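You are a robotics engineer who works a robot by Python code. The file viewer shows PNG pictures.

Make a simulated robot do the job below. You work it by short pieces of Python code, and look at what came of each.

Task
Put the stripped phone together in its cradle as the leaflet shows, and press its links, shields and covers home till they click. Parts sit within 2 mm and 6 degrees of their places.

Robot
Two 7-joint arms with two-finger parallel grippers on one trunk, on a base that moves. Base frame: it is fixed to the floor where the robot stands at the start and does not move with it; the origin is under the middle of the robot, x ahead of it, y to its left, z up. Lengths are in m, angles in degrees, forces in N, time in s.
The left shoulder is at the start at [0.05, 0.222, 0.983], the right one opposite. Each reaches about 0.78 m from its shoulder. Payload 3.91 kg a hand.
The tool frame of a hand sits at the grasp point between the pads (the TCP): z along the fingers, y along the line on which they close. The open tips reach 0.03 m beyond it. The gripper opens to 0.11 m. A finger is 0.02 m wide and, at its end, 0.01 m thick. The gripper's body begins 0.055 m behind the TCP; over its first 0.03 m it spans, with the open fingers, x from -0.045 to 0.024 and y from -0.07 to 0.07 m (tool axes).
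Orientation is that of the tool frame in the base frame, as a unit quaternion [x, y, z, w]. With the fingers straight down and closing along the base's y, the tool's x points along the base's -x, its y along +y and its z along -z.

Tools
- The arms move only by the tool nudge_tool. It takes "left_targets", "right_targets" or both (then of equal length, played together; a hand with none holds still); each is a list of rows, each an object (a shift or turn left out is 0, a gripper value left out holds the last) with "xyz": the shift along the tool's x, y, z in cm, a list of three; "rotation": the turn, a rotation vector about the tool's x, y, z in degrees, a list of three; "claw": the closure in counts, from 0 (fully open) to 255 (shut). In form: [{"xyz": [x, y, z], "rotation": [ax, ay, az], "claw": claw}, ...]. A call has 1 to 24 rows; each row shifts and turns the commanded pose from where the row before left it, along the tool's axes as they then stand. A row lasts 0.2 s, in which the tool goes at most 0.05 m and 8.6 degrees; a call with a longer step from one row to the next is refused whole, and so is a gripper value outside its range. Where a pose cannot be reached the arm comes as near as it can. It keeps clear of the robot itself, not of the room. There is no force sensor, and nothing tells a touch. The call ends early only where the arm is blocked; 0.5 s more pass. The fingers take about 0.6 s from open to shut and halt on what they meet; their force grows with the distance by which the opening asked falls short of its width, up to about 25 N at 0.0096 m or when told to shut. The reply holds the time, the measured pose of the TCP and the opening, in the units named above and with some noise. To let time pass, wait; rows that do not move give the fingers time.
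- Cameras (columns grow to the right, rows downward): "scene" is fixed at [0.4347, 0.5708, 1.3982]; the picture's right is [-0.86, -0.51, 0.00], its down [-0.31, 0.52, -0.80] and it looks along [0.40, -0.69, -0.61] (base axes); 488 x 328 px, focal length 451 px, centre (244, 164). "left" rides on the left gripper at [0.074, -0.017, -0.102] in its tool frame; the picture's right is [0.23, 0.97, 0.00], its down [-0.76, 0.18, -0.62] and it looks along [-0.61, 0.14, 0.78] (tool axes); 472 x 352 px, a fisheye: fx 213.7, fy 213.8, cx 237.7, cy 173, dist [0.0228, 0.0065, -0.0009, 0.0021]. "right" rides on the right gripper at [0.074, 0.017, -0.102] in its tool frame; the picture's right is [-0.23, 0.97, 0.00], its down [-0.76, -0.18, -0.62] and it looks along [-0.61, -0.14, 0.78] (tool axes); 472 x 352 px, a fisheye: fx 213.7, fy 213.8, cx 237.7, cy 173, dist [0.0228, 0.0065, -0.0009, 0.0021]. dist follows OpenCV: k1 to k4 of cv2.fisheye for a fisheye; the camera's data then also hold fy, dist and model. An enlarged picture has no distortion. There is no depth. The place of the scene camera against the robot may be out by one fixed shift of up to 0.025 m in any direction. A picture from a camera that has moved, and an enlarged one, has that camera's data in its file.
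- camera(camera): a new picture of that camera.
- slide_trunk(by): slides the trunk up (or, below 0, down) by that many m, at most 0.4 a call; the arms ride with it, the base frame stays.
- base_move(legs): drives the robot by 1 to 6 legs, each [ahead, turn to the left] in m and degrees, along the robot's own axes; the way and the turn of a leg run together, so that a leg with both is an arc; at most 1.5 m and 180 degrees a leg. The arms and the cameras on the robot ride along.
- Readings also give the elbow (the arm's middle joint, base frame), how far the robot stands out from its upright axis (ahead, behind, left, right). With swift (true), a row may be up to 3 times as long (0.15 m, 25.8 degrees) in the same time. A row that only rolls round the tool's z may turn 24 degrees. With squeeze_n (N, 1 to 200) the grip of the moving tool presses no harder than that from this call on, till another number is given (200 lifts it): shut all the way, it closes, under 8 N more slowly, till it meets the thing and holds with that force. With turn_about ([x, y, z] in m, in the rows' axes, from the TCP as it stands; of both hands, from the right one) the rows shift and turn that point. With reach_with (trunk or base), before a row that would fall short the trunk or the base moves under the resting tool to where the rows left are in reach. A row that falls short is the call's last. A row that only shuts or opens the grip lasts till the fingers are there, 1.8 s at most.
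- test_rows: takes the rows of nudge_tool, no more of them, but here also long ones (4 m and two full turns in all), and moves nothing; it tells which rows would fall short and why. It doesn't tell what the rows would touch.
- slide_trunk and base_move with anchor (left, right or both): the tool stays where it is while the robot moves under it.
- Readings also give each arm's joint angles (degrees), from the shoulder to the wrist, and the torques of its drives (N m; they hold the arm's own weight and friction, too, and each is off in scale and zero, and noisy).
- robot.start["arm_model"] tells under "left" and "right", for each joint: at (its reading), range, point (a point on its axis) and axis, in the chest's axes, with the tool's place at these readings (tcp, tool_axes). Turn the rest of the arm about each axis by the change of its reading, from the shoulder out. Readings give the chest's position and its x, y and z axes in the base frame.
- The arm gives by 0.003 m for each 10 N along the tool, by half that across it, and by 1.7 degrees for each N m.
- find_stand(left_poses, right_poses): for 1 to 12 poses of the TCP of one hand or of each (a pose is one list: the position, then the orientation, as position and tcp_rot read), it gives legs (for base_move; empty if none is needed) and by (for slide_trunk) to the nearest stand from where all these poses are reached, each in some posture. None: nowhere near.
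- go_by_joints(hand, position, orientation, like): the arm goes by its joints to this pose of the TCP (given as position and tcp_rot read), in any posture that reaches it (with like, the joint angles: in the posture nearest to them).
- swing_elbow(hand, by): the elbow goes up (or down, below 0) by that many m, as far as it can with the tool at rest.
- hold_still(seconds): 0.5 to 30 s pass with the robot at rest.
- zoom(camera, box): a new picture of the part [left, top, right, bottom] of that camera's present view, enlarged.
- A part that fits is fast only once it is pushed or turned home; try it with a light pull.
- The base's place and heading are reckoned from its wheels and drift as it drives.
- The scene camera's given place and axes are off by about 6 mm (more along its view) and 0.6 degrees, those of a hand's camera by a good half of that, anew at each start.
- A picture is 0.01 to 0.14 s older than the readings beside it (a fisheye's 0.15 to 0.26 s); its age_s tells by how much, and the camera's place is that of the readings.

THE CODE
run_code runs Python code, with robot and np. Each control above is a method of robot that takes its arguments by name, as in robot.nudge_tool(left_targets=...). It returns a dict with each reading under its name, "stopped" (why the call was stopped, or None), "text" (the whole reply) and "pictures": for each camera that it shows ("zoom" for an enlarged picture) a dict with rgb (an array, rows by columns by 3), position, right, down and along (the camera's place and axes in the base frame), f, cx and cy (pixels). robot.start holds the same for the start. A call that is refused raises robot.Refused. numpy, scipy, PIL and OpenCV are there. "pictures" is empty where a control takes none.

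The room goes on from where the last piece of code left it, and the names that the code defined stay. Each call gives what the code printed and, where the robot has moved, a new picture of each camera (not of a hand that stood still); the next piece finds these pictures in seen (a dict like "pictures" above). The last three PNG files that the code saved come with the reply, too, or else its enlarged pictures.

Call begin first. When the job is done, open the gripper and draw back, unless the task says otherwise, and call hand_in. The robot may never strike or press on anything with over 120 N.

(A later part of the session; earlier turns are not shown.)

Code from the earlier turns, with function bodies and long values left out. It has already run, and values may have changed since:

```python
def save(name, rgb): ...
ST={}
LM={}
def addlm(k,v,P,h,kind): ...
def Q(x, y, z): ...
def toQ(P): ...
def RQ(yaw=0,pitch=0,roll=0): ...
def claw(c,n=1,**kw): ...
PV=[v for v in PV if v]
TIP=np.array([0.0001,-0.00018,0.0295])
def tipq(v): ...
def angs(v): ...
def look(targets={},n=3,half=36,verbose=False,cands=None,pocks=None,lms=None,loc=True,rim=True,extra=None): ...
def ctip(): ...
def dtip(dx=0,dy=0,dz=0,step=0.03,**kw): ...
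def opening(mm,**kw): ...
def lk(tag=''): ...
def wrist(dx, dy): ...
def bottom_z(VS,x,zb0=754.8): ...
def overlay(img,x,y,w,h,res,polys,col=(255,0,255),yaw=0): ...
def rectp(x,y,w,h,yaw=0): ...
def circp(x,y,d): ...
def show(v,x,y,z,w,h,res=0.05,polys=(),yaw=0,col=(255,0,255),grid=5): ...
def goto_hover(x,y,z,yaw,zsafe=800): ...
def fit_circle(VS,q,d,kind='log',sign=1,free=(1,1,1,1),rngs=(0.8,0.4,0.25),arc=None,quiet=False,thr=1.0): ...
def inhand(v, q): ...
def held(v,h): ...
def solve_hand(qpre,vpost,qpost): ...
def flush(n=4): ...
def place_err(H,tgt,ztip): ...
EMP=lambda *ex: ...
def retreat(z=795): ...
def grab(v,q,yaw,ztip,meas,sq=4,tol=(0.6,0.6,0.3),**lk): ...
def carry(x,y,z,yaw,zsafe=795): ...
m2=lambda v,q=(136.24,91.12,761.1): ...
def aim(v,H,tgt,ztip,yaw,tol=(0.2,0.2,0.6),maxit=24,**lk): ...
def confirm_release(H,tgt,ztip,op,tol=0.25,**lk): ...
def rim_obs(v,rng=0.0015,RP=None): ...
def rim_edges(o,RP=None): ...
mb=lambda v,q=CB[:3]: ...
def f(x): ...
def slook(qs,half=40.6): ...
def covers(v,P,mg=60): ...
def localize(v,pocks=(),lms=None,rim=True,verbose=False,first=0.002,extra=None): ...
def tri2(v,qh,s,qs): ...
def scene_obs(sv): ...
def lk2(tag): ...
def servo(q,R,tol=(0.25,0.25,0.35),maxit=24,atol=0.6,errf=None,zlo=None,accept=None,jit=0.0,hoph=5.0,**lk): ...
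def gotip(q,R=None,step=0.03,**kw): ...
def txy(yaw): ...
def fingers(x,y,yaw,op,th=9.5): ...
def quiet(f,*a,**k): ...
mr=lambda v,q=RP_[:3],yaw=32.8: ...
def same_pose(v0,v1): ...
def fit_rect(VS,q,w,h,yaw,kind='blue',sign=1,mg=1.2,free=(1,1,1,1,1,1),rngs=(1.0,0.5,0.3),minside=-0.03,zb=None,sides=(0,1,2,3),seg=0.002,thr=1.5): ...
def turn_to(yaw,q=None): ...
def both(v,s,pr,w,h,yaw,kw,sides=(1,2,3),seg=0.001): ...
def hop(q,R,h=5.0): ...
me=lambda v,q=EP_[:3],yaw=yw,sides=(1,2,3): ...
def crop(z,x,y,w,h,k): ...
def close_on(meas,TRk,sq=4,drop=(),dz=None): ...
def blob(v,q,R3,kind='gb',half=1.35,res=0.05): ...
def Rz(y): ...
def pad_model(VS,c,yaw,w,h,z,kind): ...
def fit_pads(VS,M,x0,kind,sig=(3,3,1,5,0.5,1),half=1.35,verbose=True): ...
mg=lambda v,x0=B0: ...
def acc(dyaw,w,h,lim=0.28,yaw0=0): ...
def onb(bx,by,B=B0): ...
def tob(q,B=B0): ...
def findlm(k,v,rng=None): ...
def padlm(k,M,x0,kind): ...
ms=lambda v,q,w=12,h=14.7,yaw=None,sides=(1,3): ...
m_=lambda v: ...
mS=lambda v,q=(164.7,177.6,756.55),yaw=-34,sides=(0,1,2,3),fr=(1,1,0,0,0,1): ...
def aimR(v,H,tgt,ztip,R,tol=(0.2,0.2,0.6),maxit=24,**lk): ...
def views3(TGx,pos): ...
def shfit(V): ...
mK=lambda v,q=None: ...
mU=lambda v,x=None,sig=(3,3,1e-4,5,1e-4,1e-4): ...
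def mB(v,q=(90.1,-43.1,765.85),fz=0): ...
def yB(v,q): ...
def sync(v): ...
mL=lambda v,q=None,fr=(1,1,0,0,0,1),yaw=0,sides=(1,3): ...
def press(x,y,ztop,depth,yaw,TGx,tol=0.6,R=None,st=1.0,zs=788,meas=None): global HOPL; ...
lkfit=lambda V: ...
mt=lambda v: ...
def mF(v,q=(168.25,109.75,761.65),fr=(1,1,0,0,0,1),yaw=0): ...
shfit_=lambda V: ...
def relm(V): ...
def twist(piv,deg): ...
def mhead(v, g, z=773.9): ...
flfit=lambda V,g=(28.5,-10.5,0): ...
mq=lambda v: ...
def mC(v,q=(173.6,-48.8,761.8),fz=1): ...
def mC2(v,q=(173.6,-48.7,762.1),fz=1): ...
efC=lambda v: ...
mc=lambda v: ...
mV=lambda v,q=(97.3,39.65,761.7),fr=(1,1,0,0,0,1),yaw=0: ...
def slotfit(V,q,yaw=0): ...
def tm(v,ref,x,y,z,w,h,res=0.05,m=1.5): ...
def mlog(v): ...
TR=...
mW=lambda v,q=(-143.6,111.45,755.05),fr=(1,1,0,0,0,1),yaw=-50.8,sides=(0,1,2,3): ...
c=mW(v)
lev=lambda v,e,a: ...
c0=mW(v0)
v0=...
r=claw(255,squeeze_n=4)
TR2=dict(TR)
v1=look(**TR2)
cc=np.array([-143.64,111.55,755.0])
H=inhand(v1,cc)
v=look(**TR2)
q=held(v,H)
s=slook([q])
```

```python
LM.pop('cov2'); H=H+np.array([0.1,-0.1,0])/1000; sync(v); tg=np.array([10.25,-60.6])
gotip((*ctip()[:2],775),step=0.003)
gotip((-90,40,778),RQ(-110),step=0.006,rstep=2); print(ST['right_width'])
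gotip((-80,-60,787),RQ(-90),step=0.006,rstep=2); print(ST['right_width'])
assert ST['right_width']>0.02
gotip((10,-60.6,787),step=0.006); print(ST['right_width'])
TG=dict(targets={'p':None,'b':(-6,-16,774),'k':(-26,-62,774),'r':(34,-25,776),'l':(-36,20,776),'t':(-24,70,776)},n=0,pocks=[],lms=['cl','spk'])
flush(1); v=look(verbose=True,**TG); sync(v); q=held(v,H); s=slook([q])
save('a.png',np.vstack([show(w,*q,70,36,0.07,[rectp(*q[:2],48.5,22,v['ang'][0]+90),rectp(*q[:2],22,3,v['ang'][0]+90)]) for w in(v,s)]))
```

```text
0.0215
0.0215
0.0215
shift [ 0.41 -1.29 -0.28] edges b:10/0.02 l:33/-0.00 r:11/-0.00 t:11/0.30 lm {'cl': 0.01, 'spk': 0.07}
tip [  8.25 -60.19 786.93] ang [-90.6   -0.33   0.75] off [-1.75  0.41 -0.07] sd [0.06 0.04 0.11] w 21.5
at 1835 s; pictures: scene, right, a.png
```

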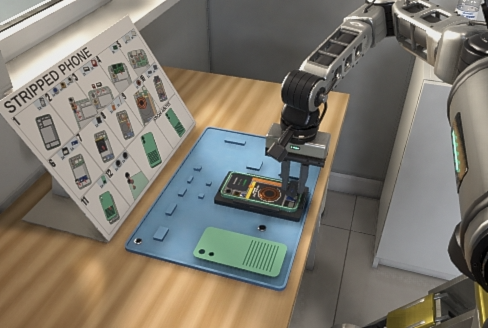

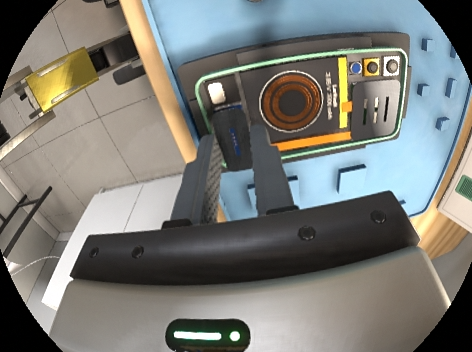

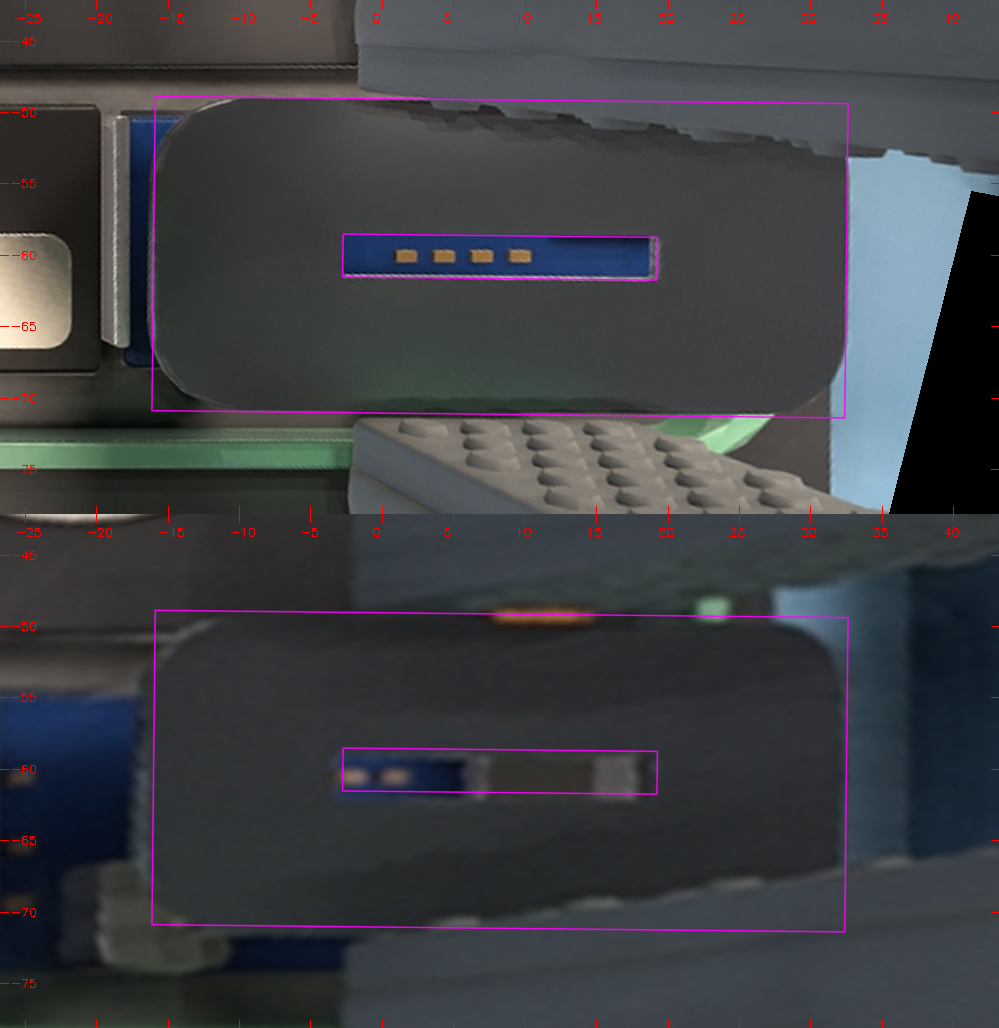

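```python
HOPL=0.8; TG['targets'].pop('t')
v=aim(v,H,tg,777.0,-90,tol=(0.25,0.3,0.5),atol=0.7,jit=0.2,maxit=30,hoph=3.5,**TG)
q=held(v,H); a=show(v,*tg,q[2],70,36,0.08,[rectp(*tg,48.5,22),rectp(*tg,22,3)])
if v['ok']:
    opening(25.5); v=look(**TG); vD=[v]
    retreat(797); claw(255,squeeze_n=20)
    TGw=dict(targets={'p':(10,-60,775),'p2':(26,-60,775),'b':(-6,-16,774),'k':(-26,-62,774),'r':(30,0,776)},n=0,pocks=[],lms=['cl','spk'])
    POSW=[(85,-45,797,-90),(25,10,800,0)]
    VD=views3(TGw,POSW)
    save('a.png',np.vstack([np.hstack([a,show(v,*tg,775.2,70,36,0.08,[rectp(*tg,48.5,22),rectp(*tg,22,3)])]),np.hstack([show(w,*tg,775.2,70,36,0.08,[rectp(*tg,48.5,22),rectp(*tg,22,3)]) for w in VD])]))
```

```text
tip [ 10.65 -60.24 778.13] ang [-90.59  -0.37   0.65] off [0.39 0.43 0.63] sd [0.06 0.04 0.1 ] w 21.5
tip [  9.65 -60.46 777.24] ang [-90.09   0.11   0.02] off [-0.23  0.64  0.88] sd [0.06 0.04 0.1 ] w 21.5
m2 a 298 tip [ 10.33 -60.48 776.47] ang [-89.71   0.29  -0.06] off [0.15 0.72 0.22] sd [0.06 0.04 0.1 ] w 21.5
tip [ 10.41 -60.48 777.39] ang [-89.72   0.25  -0.11] off [0.23 0.73 0.15] sd [0.06 0.04 0.1 ] w 21.5
  ok after 3 e [0.15 0.2  0.39] a [-0.22 -0.17 -0.28]
tip [ 10.38 -60.49 777.38] ang [-89.72   0.25  -0.11] off [0.2  0.71 0.14] sd [0.06 0.04 0.1 ] w 26.8
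tip [ 84.5  -45.2  797.58] ang [-90.16  -0.36   0.55] off [-0.5  -0.2   0.58] sd [0.11 0.22 0.56] w 0.0
tip [ 25.5    9.05 800.25] ang [-0.41 -0.41 -0.13] off [ 0.5  -0.95  0.25] sd [0.05 0.06 0.14] w 0.0
at 1853 s; pictures: scene, right, a.png
```

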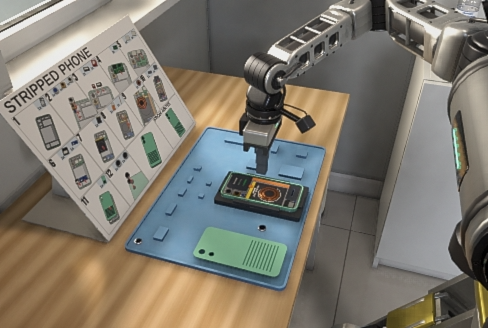

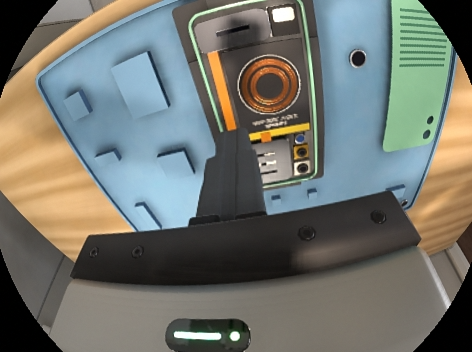

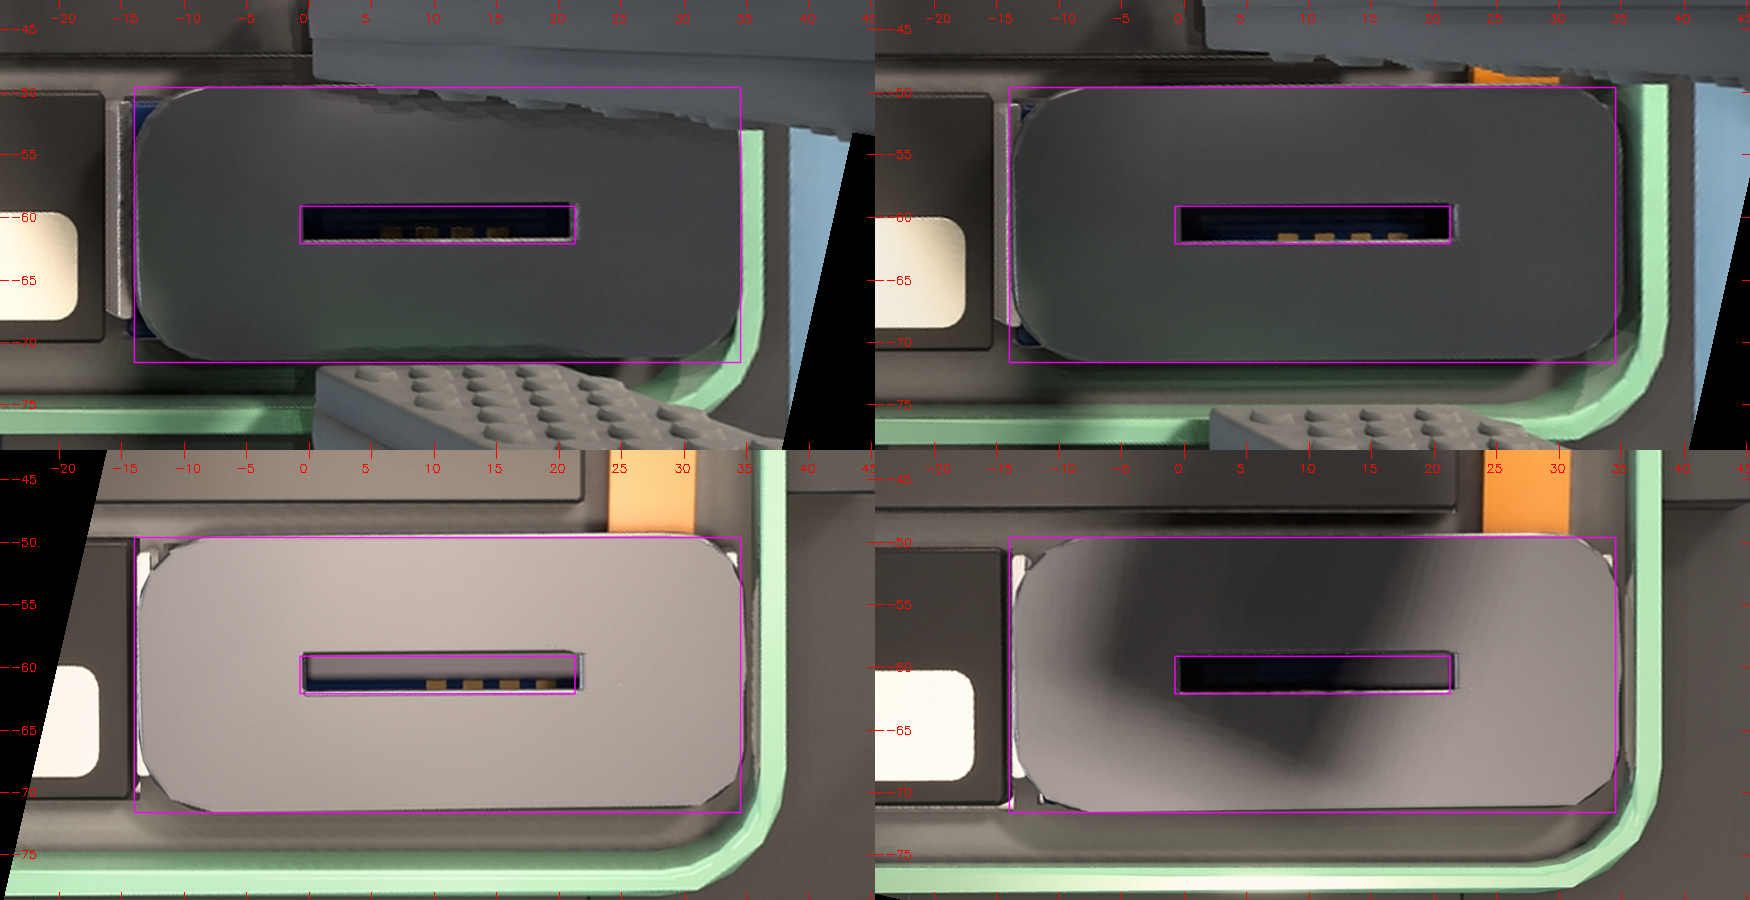

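```python
v=press(11,-60.5,775.3,5,-90,TG,tol=0.8)
for i in range(5): dtip(dz=1.5,step=0.0015)
dtip(dz=5,step=0.003); gotip((*ctip()[:2],797),step=0.008)
VD2=views3(TGw,POSW)
save('a.png',np.vstack([np.hstack([show(w,*tg,775.2,70,36,0.08,[rectp(*tg,48.5,22),rectp(*tg,22,3)]) for w in V_]) for V_ in(VD,VD2)]))
```

```text
tip [ 11.07 -60.14 788.81] ang [-90.24  -0.36   0.48] off [0.07 0.36 0.81] sd [0.06 0.04 0.11] w 0.0
tip [ 10.68 -60.62 778.34] ang [-90.24  -0.36   0.54] off [-0.32 -0.12 -0.96] sd [0.06 0.04 0.1 ] w 0.0
  ok after 0 e [-0.32 -0.12  0.54] a [0.23 0.6  0.24]
  cz 778.3 tip [ 10.67 -60.63 777.36] F~0 ang [-90.2  -0.3   0.6] 
  cz 777.3 tip [ 10.63 -60.67 776.38] F~0 ang [-90.3  -0.3   0.5] 
  cz 776.3 tip [ 10.61 -60.65 775.65] F~1 ang [-90.2  -0.3   0.6] 
  cz 775.3 tip [ 10.28 -61.16 775.77] F~5 ang [-90.2  -0.2   0.7] 
  cz 774.3 tip [ 10.27 -61.15 775.72] F~8 ang [-90.2  -0.3   0.6] 
  cz 773.3 tip [ 10.28 -61.15 775.68] F~11 ang [-90.2  -0.2   0.6] 
  cz 772.3 tip [ 10.24 -61.14 775.69] F~14 ang [-90.2  -0.2   0.6] 
  cz 771.3 tip [ 10.25 -61.14 775.68] F~18 ang [-90.2  -0.2   0.6] 
tip [ 83.78 -46.67 796.35] ang [-90.23  -0.31   0.44] off [-1.22 -1.67 -0.65] sd [0.12 0.22 0.56] w 0.0
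tip [ 24.64   9.24 799.49] ang [-0.37 -0.66 -0.3 ] off [-0.36 -0.76 -0.51] sd [0.05 0.06 0.14] w 0.0
at 1877 s; pictures: scene, a.png
```

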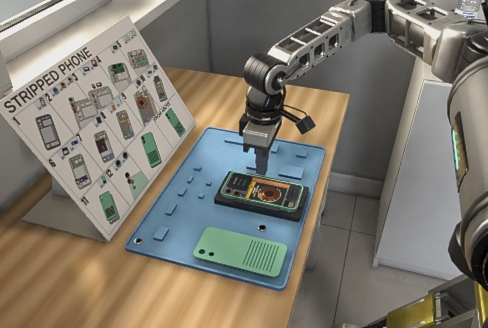

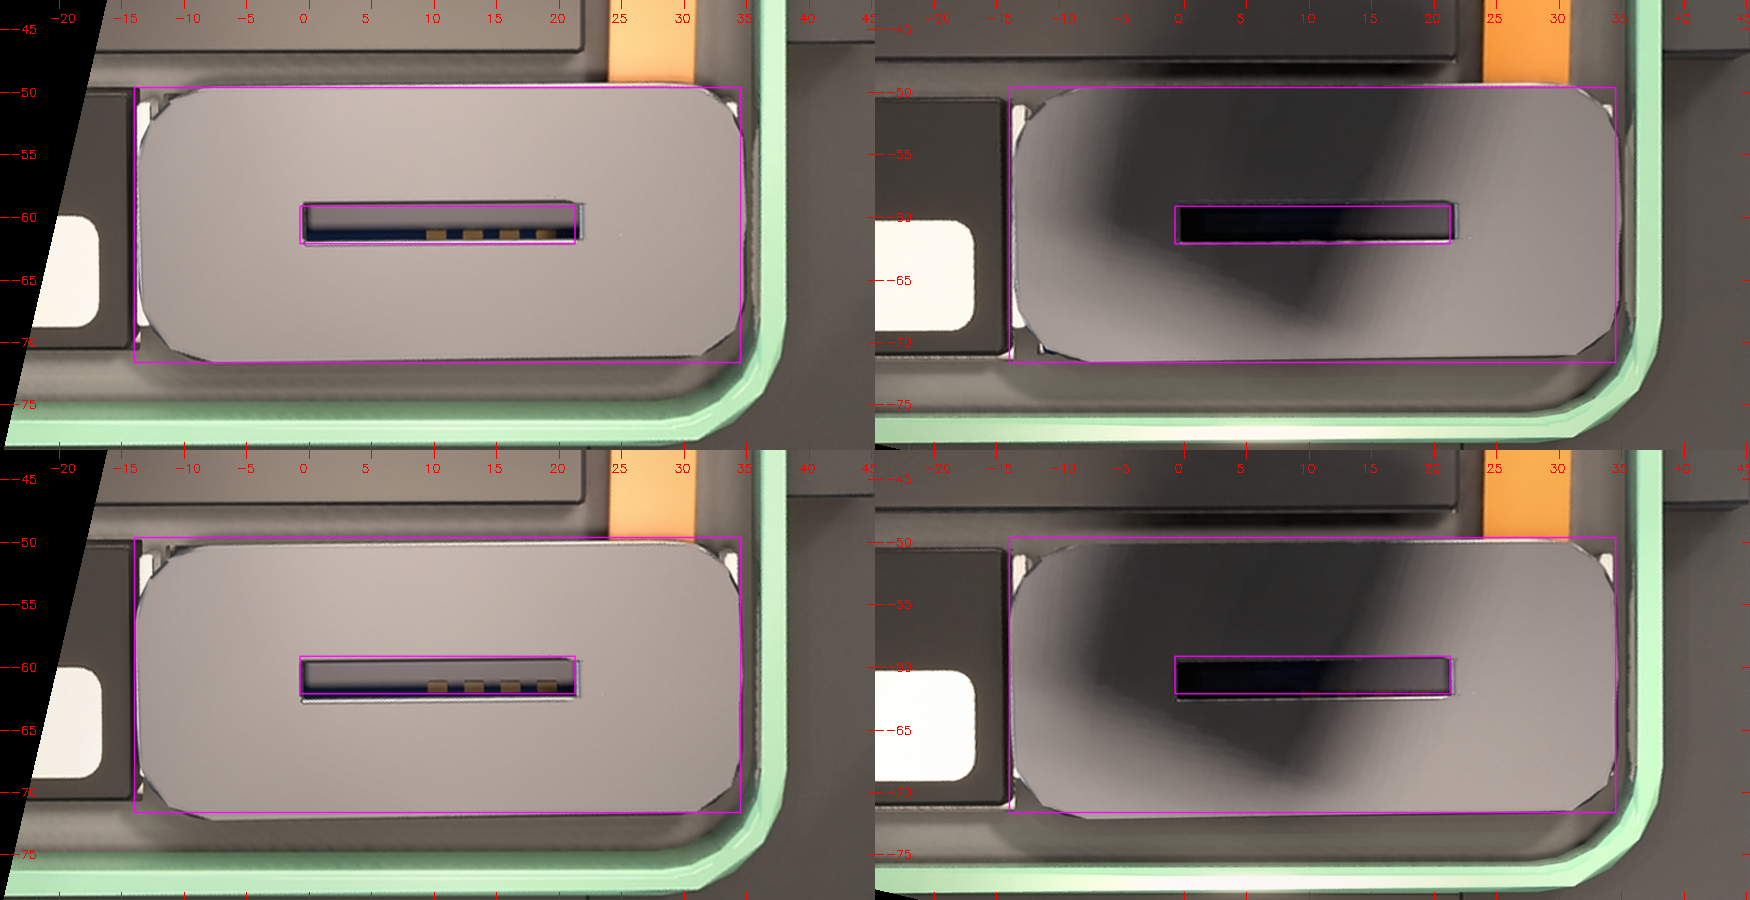

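```python
LM.pop('sb')
TGa=dict(targets={'a':(-18,55,774),'b':(18,55,774),'c':(-18,0,774),'d':(18,0,774),'e':(-18,-55,774),'f':(18,-55,774)},n=0,pocks=[],lms=[])
VA=views3(TGa,[(74,17,830,-90),(20,10,810,-90)])
for nm,q,d in(('cam1',(-24,64,775.9),10.5),('cam2',(-24,46,775.9),8.5)):
    fit_circle(VA,q,d,kind='log',sign=1,free=(1,1,1,1),rngs=(1.0,0.5,0.3))
flfit2=fit_rect(VA,(28.45,-10.5,773.8),7,70,-1.46,kind='rb',sign=-1,mg=1.2,seg=0.0023,free=(1,0,1,0,0,1),sides=(0,1))
fit_circle(VA,toQ(LM['cl']['P']),39.87,kind='rb',sign=-1,free=(1,1,1,0),arc=np.arange(0,360,7.5))
save('a.png',show(VA[0],0,0,774.5,176,100,0.115,yaw=90))
opening(88)
gotip((-154.3,-4,810),RQ(0),step=0.015); flush(1)
TR=dict(targets={'h':(-178.3,51,762),'g':(-130,-25,762),'g2':(-178,-25,762),'b1':(-130,-68,762),'b2':(-178,-68,762),'t1':(-130,50,762),'r1':(-84.75,-24.7,758)},n=0,pocks=[],lms=['h1','h2','ring1','groove'],rim=False)
va=look(verbose=True,**TR); sync(va)
VS_=[w for w in PV if covers(w,Q(-154,-4,762),60)]; print(len(VS_))
save('b.png',np.vstack([show(w,-154.3,-4,762.1,176,90,0.13,[rectp(-154.27,-4,76,156),rectp(-154.27,-4,72,152)],yaw=90) for w in [va]+VS_[:1]]))
```

```text
tip [ 73.17  15.32 830.37] ang [-90.39  -0.45   0.58] off [-0.83 -1.68  0.37] sd [0.07 0.1  0.15] w 0.0
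tip [ 19.16   8.69 809.54] ang [-90.43  -0.44   0.61] off [-0.84 -1.31 -0.46] sd [0.06 0.07 0.09] w 0.0
x -24.45 y 63.87 z 776.15 d 11.06 sd [0.35 0.47 1.94 0.15] 24 med 0.062
x -24.49 y 45.85 z 776.11 d 8.78 sd [0.35 0.25 1.97 0.12] 24 med 0.071
x 28.46 y -10.50 z 773.75 w 7.00 h 70.00 yaw -1.37 sd [0.05 0.   0.14 0.   0.   0.07] n [ 0 47  0  0] med 0.012
x -5.73 y -16.25 z 774.23 d 39.87 sd [0.02 0.03 0.08 0.  ] 91 med 0.028
shift [-0.79  0.49  0.18] edges  lm {'h1': 0.05, 'h2': 0.06, 'ring1': 0.06, 'groove': 0.04}
tip [-153.91   -5.16  808.72] ang [-0.35 -0.68 -0.31] off [ 0.39 -1.16 -1.28] sd [0.06 0.08 0.15] w 87.6
2
at 1888 s; pictures: scene, right, a.png, b.png
```

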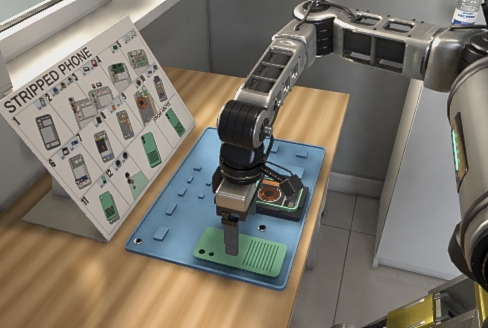

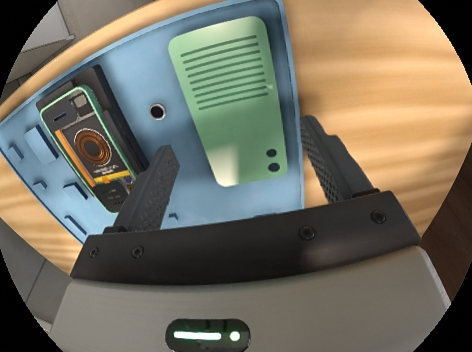

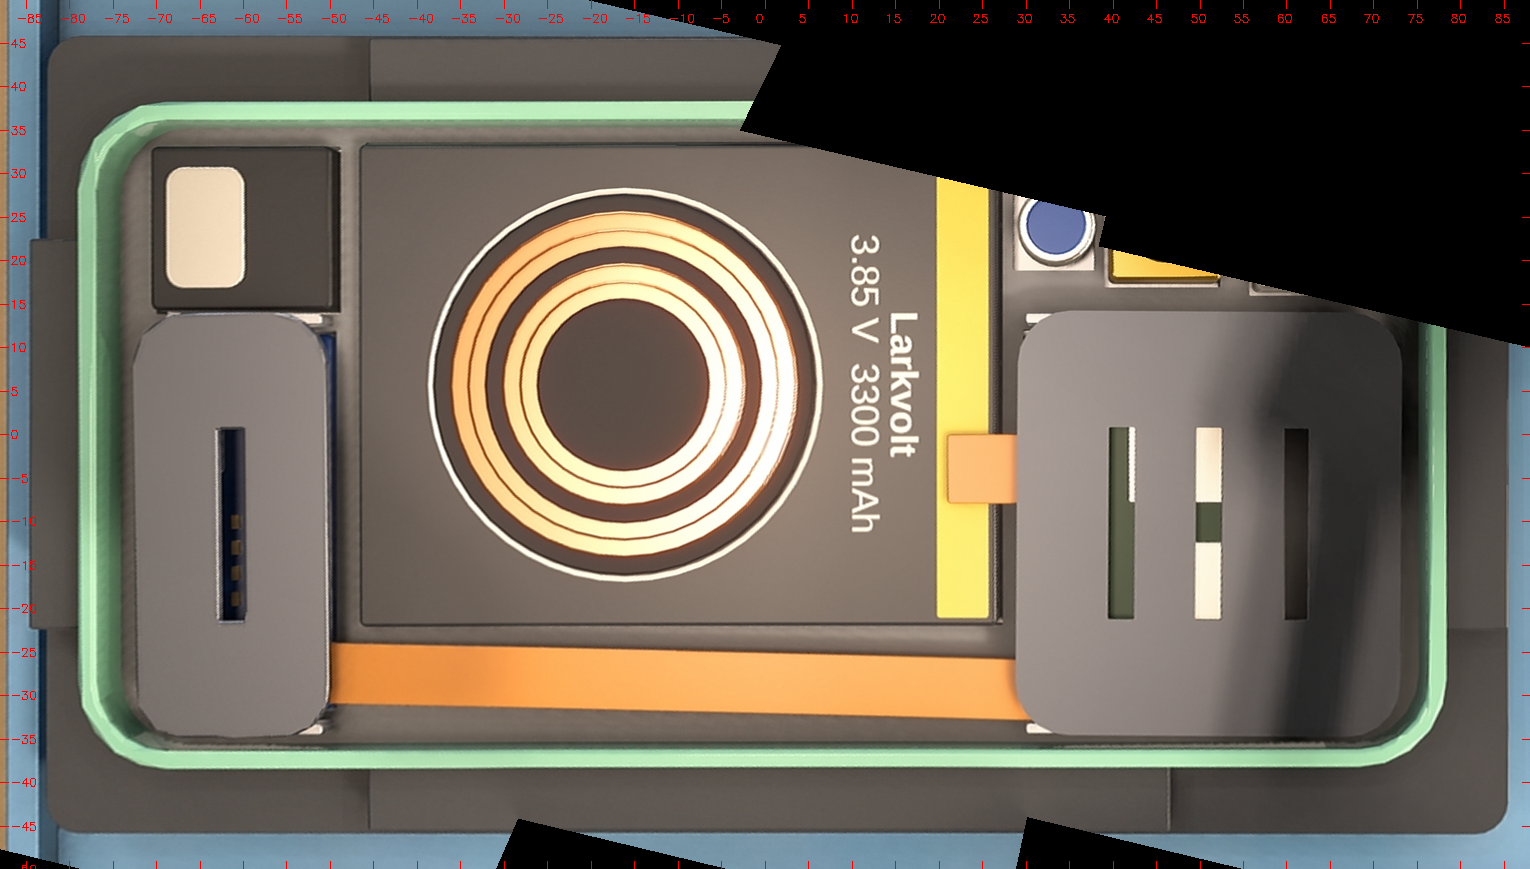

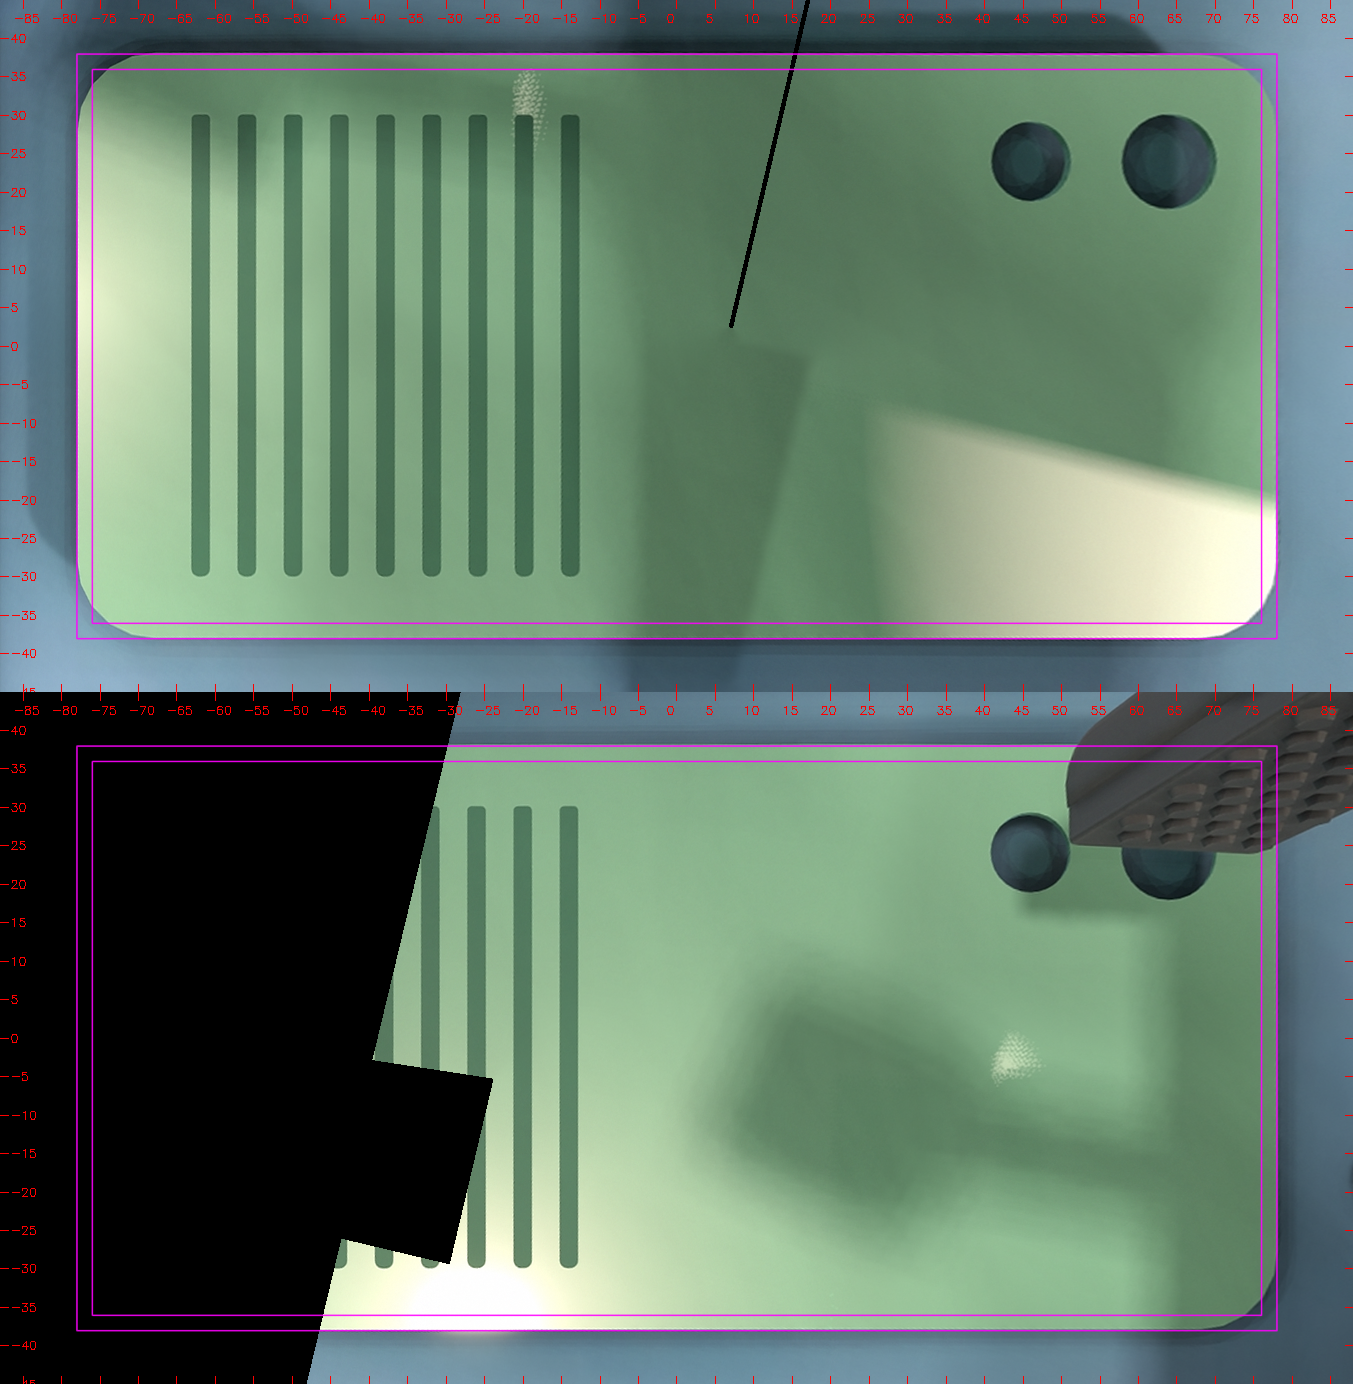

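```python
opening(81.5)
gotip((0,0,810),RQ(0),step=0.015); gotip((0,0,787),step=0.006); flush(1)
TGb=dict(targets={'a':(-38,-78,772),'b':(38,-78,772),'r1':(-84.75,-24.7,758),'pd':(70,-62,761),'t':(-15,66,776),'t2':(15,66,776),'m':(0,-20,775)},n=0,pocks=[],lms=['cl'])
v=look(verbose=True,**TGb); sync(v); vref=v
c=fit_circle([v],(-84.75,-24.69,758.02),12.74,kind='log',sign=1,free=(1,1,0,0),rngs=(1.5,0.6,0.3),thr=1.5)
save('a.png',show(v,0,-55,765,220,110,0.15))
```

```text
shift [0.58 0.45 0.26] edges b:10/0.01 l:19/-0.02 r:12/-0.06 t:11/0.11 lm {'cl': 0.02}
tip [ -0.97   0.59 786.99] ang [-0.37 -0.81 -0.32] off [-0.97  0.59 -0.01] sd [0.04 0.05 0.09] w 81.4
x -84.68 y -24.55 z 758.02 d 12.74 sd [0.04 0.03 0.   0.  ] 24 med 0.034
at 1893 s; pictures: scene, right, a.png
```

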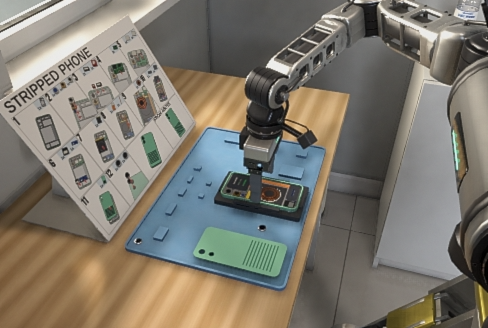

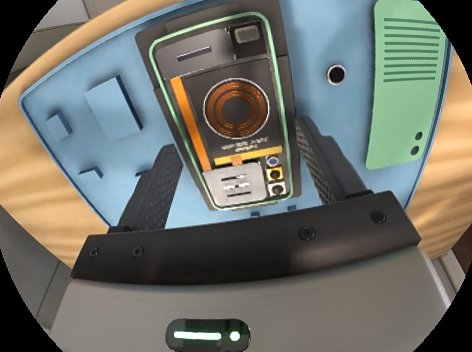

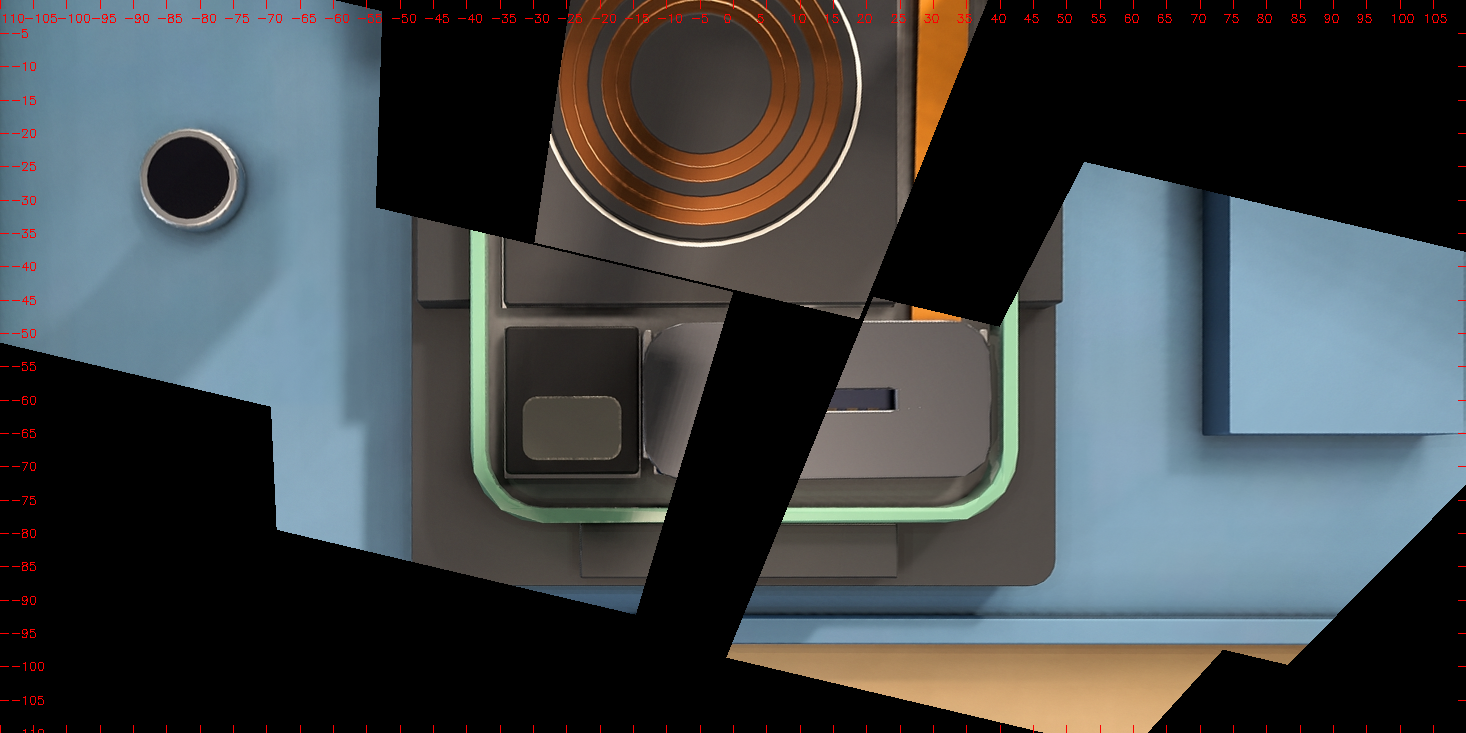

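```python
LM['ring1']['P']=Q(-84.70,-24.58,758.02)
TGb=dict(targets={'b':(47,-85,765),'r1':(-84.75,-24.7,758),'pd':(75,-64,761),'a':(-38,-70,776),'t':(-15,66,776)},n=0,pocks=[],lms=['ring1','cl'])
v=look(verbose=True,**TGb)
addlm('crad',v,Q(47,-86.5,765),35,'blue'); addlm('ped',v,Q(75.5,-64.5,761.3),50,'lum')
dtip(dx=2,dy=-2,dz=-4,step=0.003); flush(1); w=look(verbose=True,**TGb); w2=dict(w); localize(w2,pocks=[],lms=['ring1','crad','ped'],rim=False,verbose=True); print(tipq(w2)-w['tip'],w2['sd'])
gotip((*ctip()[:2],805),step=0.008); gotip((-154.3,-4,805),step=0.015); gotip((-154.3,-4,772),step=0.006); flush(1)
TR=dict(targets={'h':(-178.3,51,762),'g':(-130,-25,762),'b1':(-130,-70,762),'b2':(-178,-70,762),'r1':(-84.75,-24.7,758)},n=0,pocks=[],lms=['h1','h2','ring1','groove'],rim=False)
v=look(verbose=True,**TR); sync(v)
gotip((-154.27,-4,761),step=0.003); HOPL=0.7
v=servo((-154.27,-4,760.1),RQ(0),tol=(0.4,0.8,0.35),hoph=3,maxit=20,**TR); print(v['info'])
print(LM['h1'],LM['h2'])
```

```text
shift [0.6  0.51 0.28] edges b:6/-0.01 l:19/-0.05 r:2/0.00 t:11/0.02 lm {'ring1': 0.05}
tip [ -0.96   0.63 787.08] ang [-0.35 -0.83 -0.32] off [0.01 0.04 0.09] sd [0.06 0.07 0.09] w 81.4
shift [-0.12 -0.41 -0.33] edges b:6/-0.00 l:19/0.00 r:2/0.01 t:11/0.01 lm {'ring1': 0.12}
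tip [  1.42  -1.57 783.31] ang [-0.42 -0.77 -0.25] off [ 0.39 -0.16  0.32] sd [0.05 0.07 0.09] w 81.4
shift [-0.08 -0.48 -0.35] edges  lm {'ring1': 0.05, 'crad': 0.02, 'ped': 0.03}
[ 0.0627  0.0169 -0.0212] [0.0963 0.0746 0.1529]
shift [ 0.58 -1.25  0.54] edges  lm {'h1': 0.08, 'h2': 0.03, 'ring1': 0.1, 'groove': 0.01}
tip [-152.89   -3.33  771.26] ang [-0.34 -0.73 -0.23] off [ 1.41  0.67 -0.74] sd [0.05 0.08 0.12] w 81.4
tip [-154.37   -3.52  760.75] ang [-0.3  -0.79 -0.18] off [-0.1   0.48 -0.25] sd [0.05 0.08 0.12] w 81.4
m2 a 253 tip [-154.78   -4.48  760.81] ang [-0.34  0.4  -0.11] off [-0.61 -0.    0.46] sd [0.05 0.08 0.12] w 81.4
m2 a 235 tip [-154.93   -4.6   760.41] ang [ 0.23 -0.1   0.12] off [-1.02 -0.36  0.41] sd [0.05 0.08 0.12] w 81.4
tip [-153.88   -4.02  760.58] ang [ 0.13 -0.21  0.12] off [-0.91 -0.09  0.58] sd [0.05 0.09 0.13] w 81.4
m1 a  16 tip [-154.22   -3.14  761.21] ang [ 0.07 -0.09  0.14] off [-0.61  0.87  1.41] sd [0.05 0.1  0.13] w 81.4
tip [-153.62   -4.55  759.12] ang [ 0.19 -0.16 -0.04] off [-0.31  0.4   0.31] sd [0.05 0.08 0.12] w 81.4
tip [-154.     -3.59  760.13] ang [ 0.21 -0.15 -0.02] off [-0.39  0.41  0.33] sd [0.05 0.08 0.12] w 81.4
  ok after 6 e [0.27 0.41 0.03] a [-0.01  0.15 -0.21]
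shift [ 0.04 -0.72  0.37] edges  lm {'h1': 0.07, 'h2': 0.03, 'ring1': 0.1, 'groove': 0.03}
{'P': array([0.7572, 0.1422, 0.7621]), 'circ': (12.15, 'green', 1)} {'P': array([0.7397, 0.1382, 0.7621]), 'circ': (10.05, 'green', 1)}
at 1916 s; pictures: scene, right, 7813_zoom.png, 7814_zoom.png, 7815_zoom.png
```

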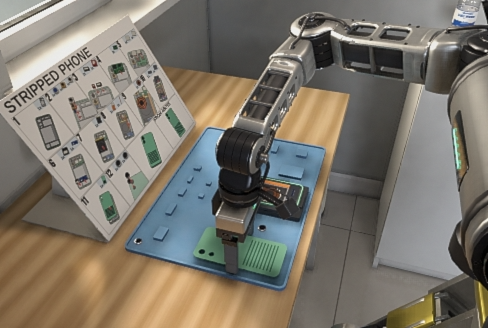

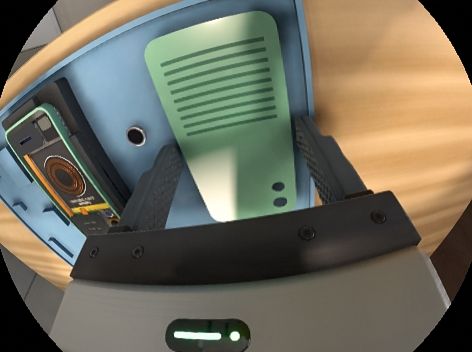

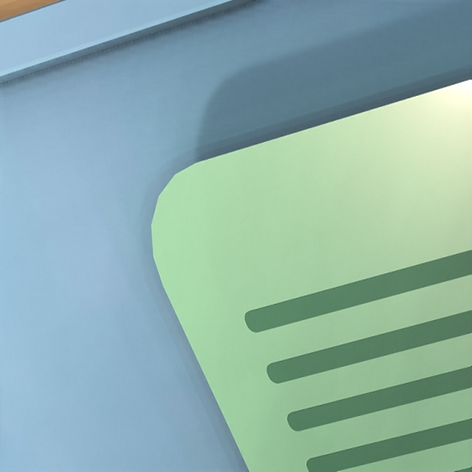

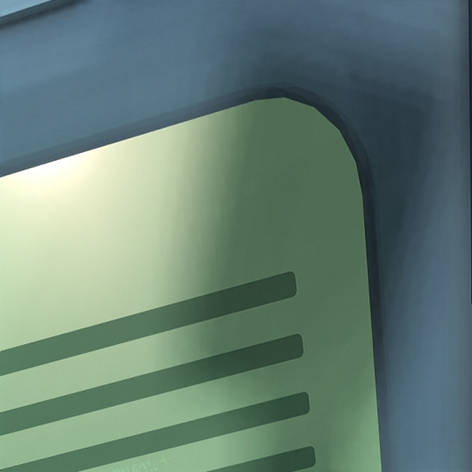

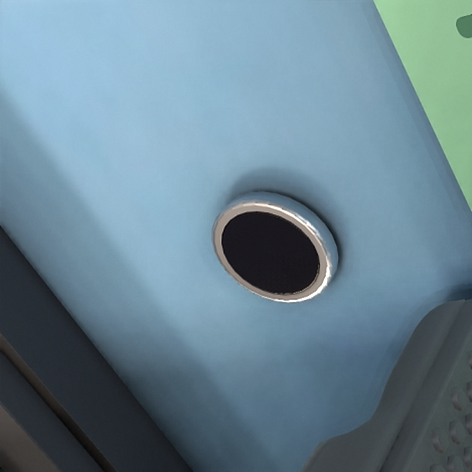

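```python
def mG(v,q,yaw=0):
    out=[]
    for yy in(-14,-62):
        p=np.array(q[:3])+Rz(yaw)@[0,yy,0]
        x,_=quiet(fit_rect,[v],p,60,2.4,yaw,kind='log',sign=1,mg=0.7,seg=0.001,free=(1,1,0,1,0,1),minside=-9,rngs=(1.0,0.5,0.3),thr=1.0)
        out.append(x)
    a,b=out; yw=(a[5]+b[5])/2; c=((a[:3]+Rz(yw)@[0,14,0])+(b[:3]+Rz(yw)@[0,62,0]))/2
    print('  cover',np.round(c,2),'yaw %.2f %.2f'%(a[5],b[5]),'w %.2f %.2f'%(a[3],b[3]),'sep %.2f'%np.linalg.norm(a[:2]-b[:2])); return np.r_[c,yw]
TRb=dict(TR); TRb['targets']=dict(TR['targets'],g2=(-175,-22,762))
v0=look(**TRb); c0=mG(v0,(-154.27,-4,762.1))
r=claw(255,squeeze_n=5); print(r['right_width'])
v1=look(loc=False,**TRb); v1['o'],v1['R']=v0['o'],v0['R']; v1['tip']=tipq(v1); v1['ang']=angs(v1); c1=mG(v1,(-154.1,-4,762.1))
H=inhand(v1,c1[:3]); dyb=c1[3]-v1['ang'][0]; print((H-TIP)*1000,dyb)
for k in('h1','h2','groove'): LM.pop(k)
sync(v1); dtip(dz=6,step=0.002)
tb=lambda q:{'g':(q[0]+22,q[1]-18,q[2]),'g2':(q[0]-22,q[1]-18,q[2]),'b1':(q[0]+22,q[1]-62,q[2]),'b2':(q[0]-22,q[1]-62,q[2])}
v=look(targets=dict(tb((-154,-4,768)),r1=(-84.75,-24.7,758)),n=0,pocks=[],lms=['ring1'],rim=False); q=held(v,H); print(q); mG(v,q)
```

```text
tip [-153.96   -3.58  760.11] ang [ 0.2  -0.14 -0.02] off [-0.35  0.43  0.31] sd [0.05 0.08 0.12] w 81.4
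  cover [-154.25   -3.75  762.1 ] yaw -0.02 -0.04 w 59.99 59.97 sep 48.00
0.0759
tip [-154.63   -3.44  759.65] ang [ 0.17 -0.15 -0.01] off [-1.02  0.56 -0.15] sd 0 w 75.8
  cover [-154.     -3.68  762.1 ] yaw 0.17 0.01 w 60.14 60.12 sep 48.08
[ 0.0979  0.0343 -1.9883] -0.11332966007406803
tip [-153.84   -3.62  766.45] ang [ 0.15 -0.12  0.06] off [ 0.12 -0.04  0.33] sd [0.32 0.22 0.49] w 75.8
[-153.8741   -3.7258  768.4368]
  cover [-153.86   -3.73  768.44] yaw 0.02 -0.04 w 60.13 60.14 sep 48.07
at 1919 s; pictures: scene, right, 7839_zoom.png, 7840_zoom.png, 7841_zoom.png
```

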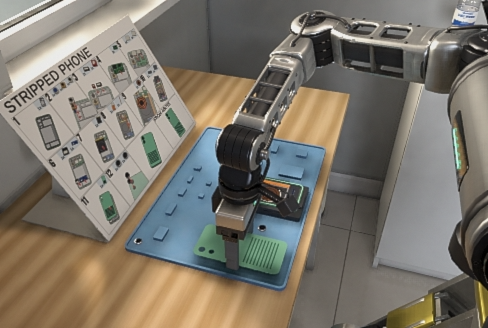

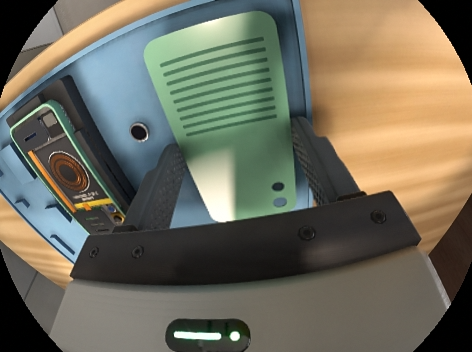

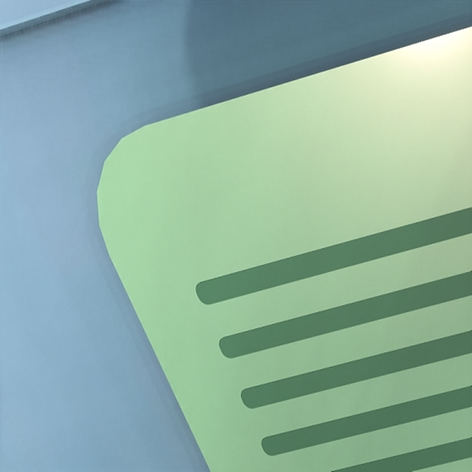

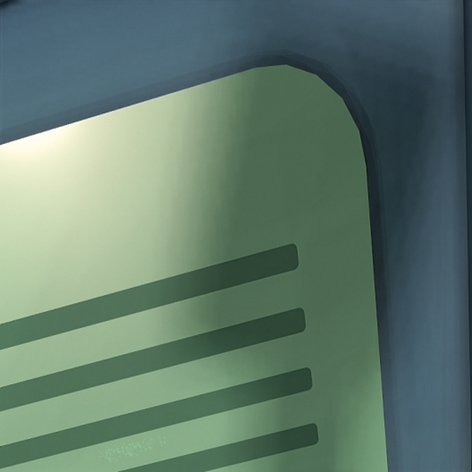

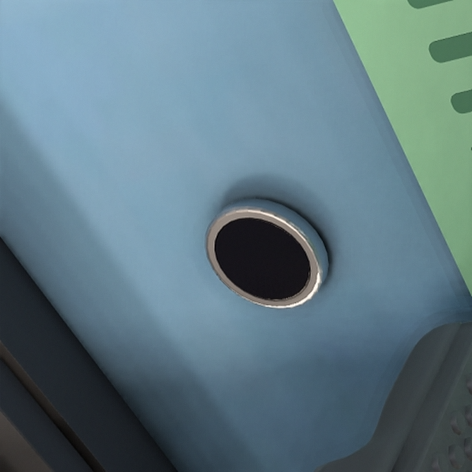

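```python
H=H+np.array([0.2,0,-0.28])/1000; tg=np.array([0.0,0.0]); sync(v)
gotip((*ctip()[:2],795),step=0.006); gotip((0,0,795),RQ(0.1),step=0.01); gotip((0,0,786),step=0.004); flush(1)
TG=dict(targets={'b':(47,-85,765),'r1':(-84.75,-24.7,758),'pd':(75,-64,761)},n=0,pocks=[],lms=['ring1','crad','ped'],rim=False)
v=look(verbose=True,**TG); sync(v); print(held(v,H))
HOPL=1.0
v=aim(v,H,tg,777.1,0.1,tol=(0.25,0.3,0.45),atol=0.5,jit=0.25,accept=acc(-0.1,76,156,0.5),maxit=36,**TG); print(v['info'])
q=held(v,H); TG2=dict(TG); TG2['targets']=dict(TG['targets'],h=(-24,55,778),**tb(q)); w=look(**TG2); mG(w,q)
s=slook([(-25,55,777),(-25,-55,777),(25,55,777),(25,-55,777)])
save('a.png',np.vstack([show(x_,0,0,q[2],176,96,0.13,[rectp(0,0,76,156),circp(-24,64,12.1),circp(-24,46,10)],yaw=90) for x_ in(w,s)]))
```

```text
shift [-0.14 -0.02  0.14] edges  lm {'ring1': 0.02, 'crad': 0.02, 'ped': 0.04}
tip [ -0.9   -1.48 786.4 ] ang [-0.26 -0.32 -0.31] off [-0.9  -1.48  0.4 ] sd [0.09 0.07 0.15] w 75.8
[ -0.9448  -1.7908 788.6628]
tip [  0.37   0.64 776.95] ang [-0.29 -0.38 -0.34] off [ 0.32  0.33 -0.65] sd [0.1  0.08 0.16] w 75.8
m1 a  73 tip [ -0.53   1.15 776.97] ang [ 0.06  0.02 -0.09] off [-0.25  1.17 -0.78] sd [0.1  0.07 0.15] w 75.8
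m0 a  14 tip [  0.17   0.12 778.16] ang [ 0.11 -0.22 -0.08] off [0.16 0.57 0.34] sd [0.1  0.08 0.15] w 75.8
tip [  0.15   0.19 776.6 ] ang [ 0.09 -0.24 -0.13] off [ 0.14  0.63 -0.22] sd [0.09 0.07 0.15] w 75.8
m2 a 199 tip [  0.93   0.37 777.56] ang [ 0.08  0.19 -0.2 ] off [0.98 0.74 0.13] sd [0.1  0.07 0.15] w 75.8
m2 a  82 tip [  0.94   0.61 776.79] ang [0.02 0.45 0.28] off [ 1.17  1.   -0.54] sd [0.1  0.08 0.15] w 75.8
m0 a 204 tip [ -0.02   0.25 777.18] ang [0.12 0.36 0.27] off [ 0.36  0.69 -0.21] sd [0.1  0.07 0.15] w 75.8
  ok after 6 e [-0.04 -0.03  0.08] a [-0.18 -0.41 -0.02]
shift [ 0.44  0.75 -0.36] edges  lm {'ring1': 0.04, 'crad': 0.07, 'ped': 0.02}
tip [  0.03   0.26 777.18] ang [0.12 0.36 0.27] off [ 0.41  0.7  -0.2 ] sd [0.1  0.07 0.15] w 75.8
  cover [  0.02   0.15 779.45] yaw -0.04 -0.05 w 60.01 60.22 sep 47.94
at 1942 s; pictures: scene, right, a.png
```

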